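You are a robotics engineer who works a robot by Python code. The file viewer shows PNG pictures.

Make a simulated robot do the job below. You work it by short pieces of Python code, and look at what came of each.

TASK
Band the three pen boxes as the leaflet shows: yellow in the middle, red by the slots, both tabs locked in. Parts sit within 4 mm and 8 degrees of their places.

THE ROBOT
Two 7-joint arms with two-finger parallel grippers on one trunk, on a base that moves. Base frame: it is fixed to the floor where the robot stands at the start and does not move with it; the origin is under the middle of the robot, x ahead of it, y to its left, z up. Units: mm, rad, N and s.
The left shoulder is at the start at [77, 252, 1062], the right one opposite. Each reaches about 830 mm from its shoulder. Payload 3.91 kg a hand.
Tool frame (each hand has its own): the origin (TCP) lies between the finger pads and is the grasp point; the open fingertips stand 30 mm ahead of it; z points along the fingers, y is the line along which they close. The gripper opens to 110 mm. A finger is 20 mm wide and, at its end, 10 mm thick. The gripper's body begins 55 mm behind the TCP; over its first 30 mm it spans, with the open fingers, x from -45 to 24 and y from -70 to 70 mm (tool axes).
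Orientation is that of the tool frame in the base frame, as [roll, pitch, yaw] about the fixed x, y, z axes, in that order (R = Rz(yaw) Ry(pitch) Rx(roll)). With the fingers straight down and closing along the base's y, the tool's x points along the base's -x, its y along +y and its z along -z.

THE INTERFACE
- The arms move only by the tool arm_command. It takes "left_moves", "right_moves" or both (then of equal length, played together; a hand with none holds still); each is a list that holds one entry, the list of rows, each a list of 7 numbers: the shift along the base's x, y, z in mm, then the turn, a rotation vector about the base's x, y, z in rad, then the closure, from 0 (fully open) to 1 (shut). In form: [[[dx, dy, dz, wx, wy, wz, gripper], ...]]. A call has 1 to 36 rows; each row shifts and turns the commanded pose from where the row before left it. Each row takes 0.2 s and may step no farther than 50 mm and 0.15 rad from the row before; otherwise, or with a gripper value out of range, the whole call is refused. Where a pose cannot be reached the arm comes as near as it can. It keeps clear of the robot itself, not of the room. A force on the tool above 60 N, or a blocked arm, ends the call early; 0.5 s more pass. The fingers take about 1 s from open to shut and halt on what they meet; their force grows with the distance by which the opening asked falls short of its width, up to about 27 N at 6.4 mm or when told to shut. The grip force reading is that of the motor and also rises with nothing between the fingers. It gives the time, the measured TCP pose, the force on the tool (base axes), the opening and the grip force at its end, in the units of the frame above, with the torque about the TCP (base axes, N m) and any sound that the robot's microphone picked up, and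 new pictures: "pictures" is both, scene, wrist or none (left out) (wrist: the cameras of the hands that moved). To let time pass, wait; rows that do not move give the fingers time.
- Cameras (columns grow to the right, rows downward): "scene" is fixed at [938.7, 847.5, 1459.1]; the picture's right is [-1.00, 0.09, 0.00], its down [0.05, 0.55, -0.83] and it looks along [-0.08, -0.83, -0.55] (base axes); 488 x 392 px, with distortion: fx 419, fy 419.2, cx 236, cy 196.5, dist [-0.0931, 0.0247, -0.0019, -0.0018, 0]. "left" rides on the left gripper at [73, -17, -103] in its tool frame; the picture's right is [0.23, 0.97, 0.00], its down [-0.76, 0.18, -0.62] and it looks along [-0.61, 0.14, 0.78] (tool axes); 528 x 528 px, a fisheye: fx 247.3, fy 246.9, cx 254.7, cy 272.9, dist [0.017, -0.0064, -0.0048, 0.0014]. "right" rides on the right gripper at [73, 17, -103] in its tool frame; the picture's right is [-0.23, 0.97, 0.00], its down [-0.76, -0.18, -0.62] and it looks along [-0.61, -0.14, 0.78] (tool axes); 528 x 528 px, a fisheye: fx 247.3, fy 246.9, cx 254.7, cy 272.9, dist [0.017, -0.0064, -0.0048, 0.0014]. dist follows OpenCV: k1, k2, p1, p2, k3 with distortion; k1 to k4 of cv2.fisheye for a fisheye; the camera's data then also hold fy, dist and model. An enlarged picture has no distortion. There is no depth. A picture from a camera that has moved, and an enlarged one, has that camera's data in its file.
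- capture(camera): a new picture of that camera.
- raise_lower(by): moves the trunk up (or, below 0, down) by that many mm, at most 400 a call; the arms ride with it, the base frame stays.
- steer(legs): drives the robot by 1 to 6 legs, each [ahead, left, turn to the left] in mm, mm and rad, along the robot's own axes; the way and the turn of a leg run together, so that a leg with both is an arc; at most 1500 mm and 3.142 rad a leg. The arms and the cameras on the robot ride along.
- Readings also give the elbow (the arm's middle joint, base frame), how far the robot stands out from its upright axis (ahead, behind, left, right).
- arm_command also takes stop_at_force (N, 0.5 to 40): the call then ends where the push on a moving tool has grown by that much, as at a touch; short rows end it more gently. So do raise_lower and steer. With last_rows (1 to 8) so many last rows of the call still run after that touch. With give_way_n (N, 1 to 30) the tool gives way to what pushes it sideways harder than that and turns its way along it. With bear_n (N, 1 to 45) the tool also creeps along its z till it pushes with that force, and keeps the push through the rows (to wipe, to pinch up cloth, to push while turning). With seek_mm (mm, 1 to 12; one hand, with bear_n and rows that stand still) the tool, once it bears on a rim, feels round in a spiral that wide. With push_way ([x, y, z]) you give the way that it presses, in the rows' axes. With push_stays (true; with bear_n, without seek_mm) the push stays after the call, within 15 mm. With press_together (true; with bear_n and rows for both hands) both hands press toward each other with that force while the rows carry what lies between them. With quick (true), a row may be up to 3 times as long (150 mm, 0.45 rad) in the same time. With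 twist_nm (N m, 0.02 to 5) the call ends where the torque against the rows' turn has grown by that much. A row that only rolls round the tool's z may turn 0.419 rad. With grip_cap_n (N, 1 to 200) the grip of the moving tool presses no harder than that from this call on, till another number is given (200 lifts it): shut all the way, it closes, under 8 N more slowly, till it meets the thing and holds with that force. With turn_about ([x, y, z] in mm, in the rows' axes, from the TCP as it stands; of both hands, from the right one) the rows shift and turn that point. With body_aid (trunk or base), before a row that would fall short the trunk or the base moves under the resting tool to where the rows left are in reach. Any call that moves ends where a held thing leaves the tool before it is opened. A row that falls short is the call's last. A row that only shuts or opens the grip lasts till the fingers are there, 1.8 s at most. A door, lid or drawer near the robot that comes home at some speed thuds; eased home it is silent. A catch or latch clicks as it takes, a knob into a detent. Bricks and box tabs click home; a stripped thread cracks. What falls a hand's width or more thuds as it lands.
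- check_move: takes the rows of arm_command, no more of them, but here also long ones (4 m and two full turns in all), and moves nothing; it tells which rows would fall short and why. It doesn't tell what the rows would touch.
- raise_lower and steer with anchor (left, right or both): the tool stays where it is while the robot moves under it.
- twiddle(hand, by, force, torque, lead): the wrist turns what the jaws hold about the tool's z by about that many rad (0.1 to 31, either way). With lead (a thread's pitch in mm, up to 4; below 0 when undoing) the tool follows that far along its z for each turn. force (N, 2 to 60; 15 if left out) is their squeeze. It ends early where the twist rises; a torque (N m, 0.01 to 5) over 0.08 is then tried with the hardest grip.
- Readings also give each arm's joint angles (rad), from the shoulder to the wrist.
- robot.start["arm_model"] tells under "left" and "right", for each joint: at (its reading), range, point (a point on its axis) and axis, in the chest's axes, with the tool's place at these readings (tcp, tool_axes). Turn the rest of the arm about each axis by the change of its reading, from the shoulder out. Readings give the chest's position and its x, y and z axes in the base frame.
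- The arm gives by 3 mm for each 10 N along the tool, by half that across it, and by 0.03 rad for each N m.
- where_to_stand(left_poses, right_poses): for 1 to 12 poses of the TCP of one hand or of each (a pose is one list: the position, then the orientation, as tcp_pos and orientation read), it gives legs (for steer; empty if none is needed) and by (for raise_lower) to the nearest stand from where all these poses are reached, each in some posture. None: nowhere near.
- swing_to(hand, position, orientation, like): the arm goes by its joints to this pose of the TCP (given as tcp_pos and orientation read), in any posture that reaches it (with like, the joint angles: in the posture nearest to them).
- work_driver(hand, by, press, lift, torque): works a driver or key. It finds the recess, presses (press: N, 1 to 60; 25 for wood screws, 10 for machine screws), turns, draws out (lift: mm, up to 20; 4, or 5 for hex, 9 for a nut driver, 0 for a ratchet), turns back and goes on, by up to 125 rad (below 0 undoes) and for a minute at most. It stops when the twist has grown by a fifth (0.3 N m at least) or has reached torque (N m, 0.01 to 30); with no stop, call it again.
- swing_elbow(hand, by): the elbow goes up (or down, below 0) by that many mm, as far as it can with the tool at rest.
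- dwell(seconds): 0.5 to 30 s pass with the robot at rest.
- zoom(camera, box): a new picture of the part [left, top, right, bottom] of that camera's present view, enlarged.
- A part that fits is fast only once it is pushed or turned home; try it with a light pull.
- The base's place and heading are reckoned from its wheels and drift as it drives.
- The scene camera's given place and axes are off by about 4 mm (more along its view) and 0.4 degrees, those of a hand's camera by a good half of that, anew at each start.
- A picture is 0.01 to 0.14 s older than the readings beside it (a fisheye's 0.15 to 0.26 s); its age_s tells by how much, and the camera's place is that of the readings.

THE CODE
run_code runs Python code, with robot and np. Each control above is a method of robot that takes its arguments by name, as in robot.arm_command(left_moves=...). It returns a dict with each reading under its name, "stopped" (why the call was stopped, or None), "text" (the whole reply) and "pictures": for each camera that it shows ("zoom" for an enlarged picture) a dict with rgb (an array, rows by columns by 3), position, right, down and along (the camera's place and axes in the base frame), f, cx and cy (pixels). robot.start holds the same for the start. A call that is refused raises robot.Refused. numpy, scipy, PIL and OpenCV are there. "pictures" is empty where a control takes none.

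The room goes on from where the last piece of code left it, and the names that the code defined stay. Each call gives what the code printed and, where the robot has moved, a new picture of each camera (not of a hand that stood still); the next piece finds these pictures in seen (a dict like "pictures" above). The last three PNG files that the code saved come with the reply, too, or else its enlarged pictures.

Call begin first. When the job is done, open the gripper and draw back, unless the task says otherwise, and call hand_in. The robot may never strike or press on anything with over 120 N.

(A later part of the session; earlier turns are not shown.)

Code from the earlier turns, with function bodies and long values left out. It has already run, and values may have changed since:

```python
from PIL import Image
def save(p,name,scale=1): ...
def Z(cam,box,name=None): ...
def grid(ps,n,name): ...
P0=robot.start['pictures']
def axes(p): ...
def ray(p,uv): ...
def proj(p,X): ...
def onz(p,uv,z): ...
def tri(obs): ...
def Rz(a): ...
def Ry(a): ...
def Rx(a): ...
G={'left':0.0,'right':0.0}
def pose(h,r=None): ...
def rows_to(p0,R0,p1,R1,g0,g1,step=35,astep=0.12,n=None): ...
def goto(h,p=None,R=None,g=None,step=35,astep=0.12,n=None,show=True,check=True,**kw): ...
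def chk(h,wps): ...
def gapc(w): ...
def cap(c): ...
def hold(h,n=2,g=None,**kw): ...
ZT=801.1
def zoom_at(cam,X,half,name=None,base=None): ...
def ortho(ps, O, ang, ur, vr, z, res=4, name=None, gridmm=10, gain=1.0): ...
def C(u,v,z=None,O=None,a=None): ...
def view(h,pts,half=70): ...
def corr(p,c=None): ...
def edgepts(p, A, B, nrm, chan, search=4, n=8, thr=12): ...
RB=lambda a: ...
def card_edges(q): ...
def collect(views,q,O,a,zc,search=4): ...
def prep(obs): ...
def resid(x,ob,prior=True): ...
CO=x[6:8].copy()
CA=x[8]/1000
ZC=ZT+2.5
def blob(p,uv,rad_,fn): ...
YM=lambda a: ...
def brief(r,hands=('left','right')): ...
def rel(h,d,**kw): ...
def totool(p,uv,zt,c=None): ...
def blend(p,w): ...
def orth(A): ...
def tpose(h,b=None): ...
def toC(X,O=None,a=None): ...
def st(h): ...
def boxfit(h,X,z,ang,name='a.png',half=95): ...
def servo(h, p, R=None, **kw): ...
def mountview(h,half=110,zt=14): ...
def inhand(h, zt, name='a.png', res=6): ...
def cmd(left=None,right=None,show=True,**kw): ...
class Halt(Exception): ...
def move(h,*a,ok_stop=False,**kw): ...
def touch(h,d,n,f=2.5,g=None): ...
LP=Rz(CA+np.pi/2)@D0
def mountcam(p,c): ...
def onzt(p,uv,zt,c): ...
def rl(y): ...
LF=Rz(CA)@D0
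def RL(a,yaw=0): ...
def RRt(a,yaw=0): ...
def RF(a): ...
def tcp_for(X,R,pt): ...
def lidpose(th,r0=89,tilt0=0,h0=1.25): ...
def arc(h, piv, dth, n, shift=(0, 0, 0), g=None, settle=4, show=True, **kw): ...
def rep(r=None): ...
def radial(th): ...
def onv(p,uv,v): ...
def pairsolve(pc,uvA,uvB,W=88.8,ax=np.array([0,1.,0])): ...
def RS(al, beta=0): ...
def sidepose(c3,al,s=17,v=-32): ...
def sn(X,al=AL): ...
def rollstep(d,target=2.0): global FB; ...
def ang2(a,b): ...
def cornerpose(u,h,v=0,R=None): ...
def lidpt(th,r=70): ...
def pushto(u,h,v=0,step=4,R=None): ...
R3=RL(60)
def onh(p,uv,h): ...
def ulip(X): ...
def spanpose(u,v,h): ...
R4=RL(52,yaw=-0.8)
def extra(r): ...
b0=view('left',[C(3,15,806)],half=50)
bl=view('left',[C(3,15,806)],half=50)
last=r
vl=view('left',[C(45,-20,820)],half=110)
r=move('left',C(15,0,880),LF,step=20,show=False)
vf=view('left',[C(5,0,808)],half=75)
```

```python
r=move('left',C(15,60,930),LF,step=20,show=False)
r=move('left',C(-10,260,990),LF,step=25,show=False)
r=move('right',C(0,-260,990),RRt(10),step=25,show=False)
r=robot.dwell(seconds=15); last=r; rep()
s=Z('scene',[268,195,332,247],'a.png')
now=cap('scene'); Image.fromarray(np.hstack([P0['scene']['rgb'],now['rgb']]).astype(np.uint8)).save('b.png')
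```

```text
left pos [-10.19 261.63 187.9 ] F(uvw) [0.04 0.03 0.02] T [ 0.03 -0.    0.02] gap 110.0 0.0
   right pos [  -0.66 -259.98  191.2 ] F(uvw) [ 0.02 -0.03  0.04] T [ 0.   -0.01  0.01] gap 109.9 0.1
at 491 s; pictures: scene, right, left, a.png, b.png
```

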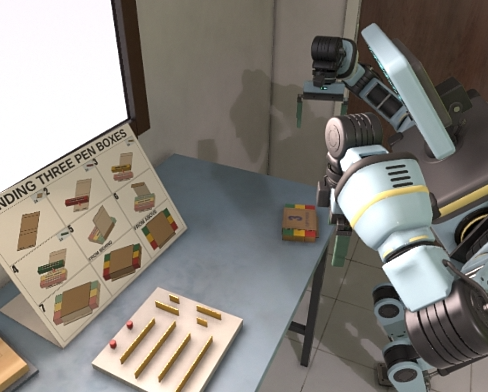

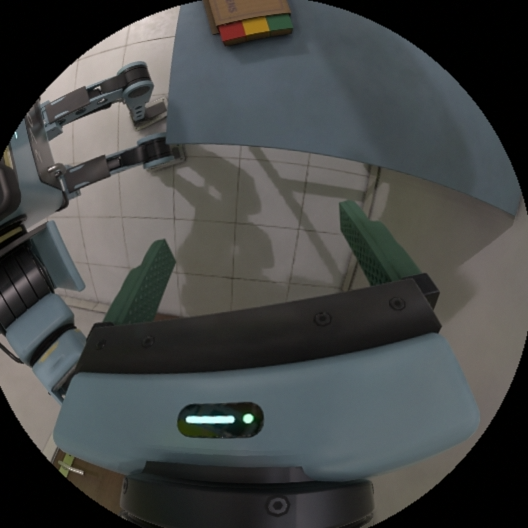

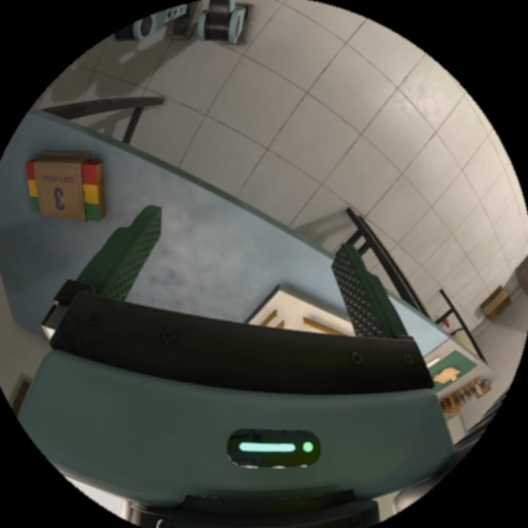

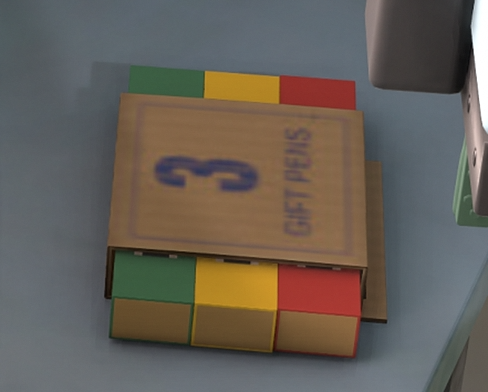

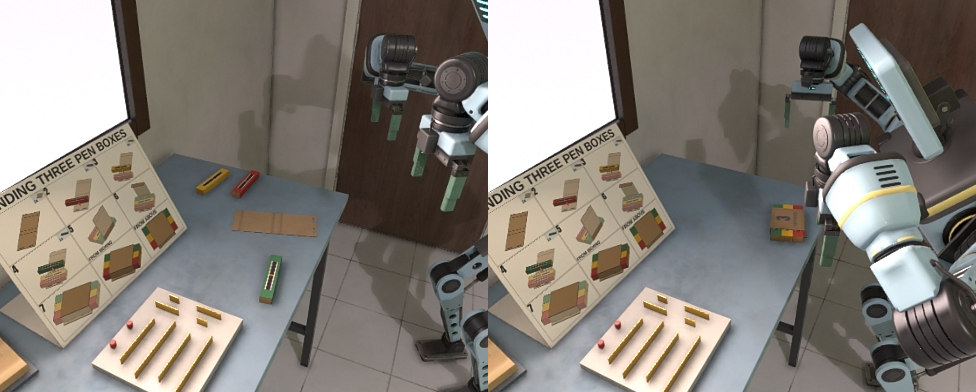

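Request:
hand_in()

```text
Handed in.
```

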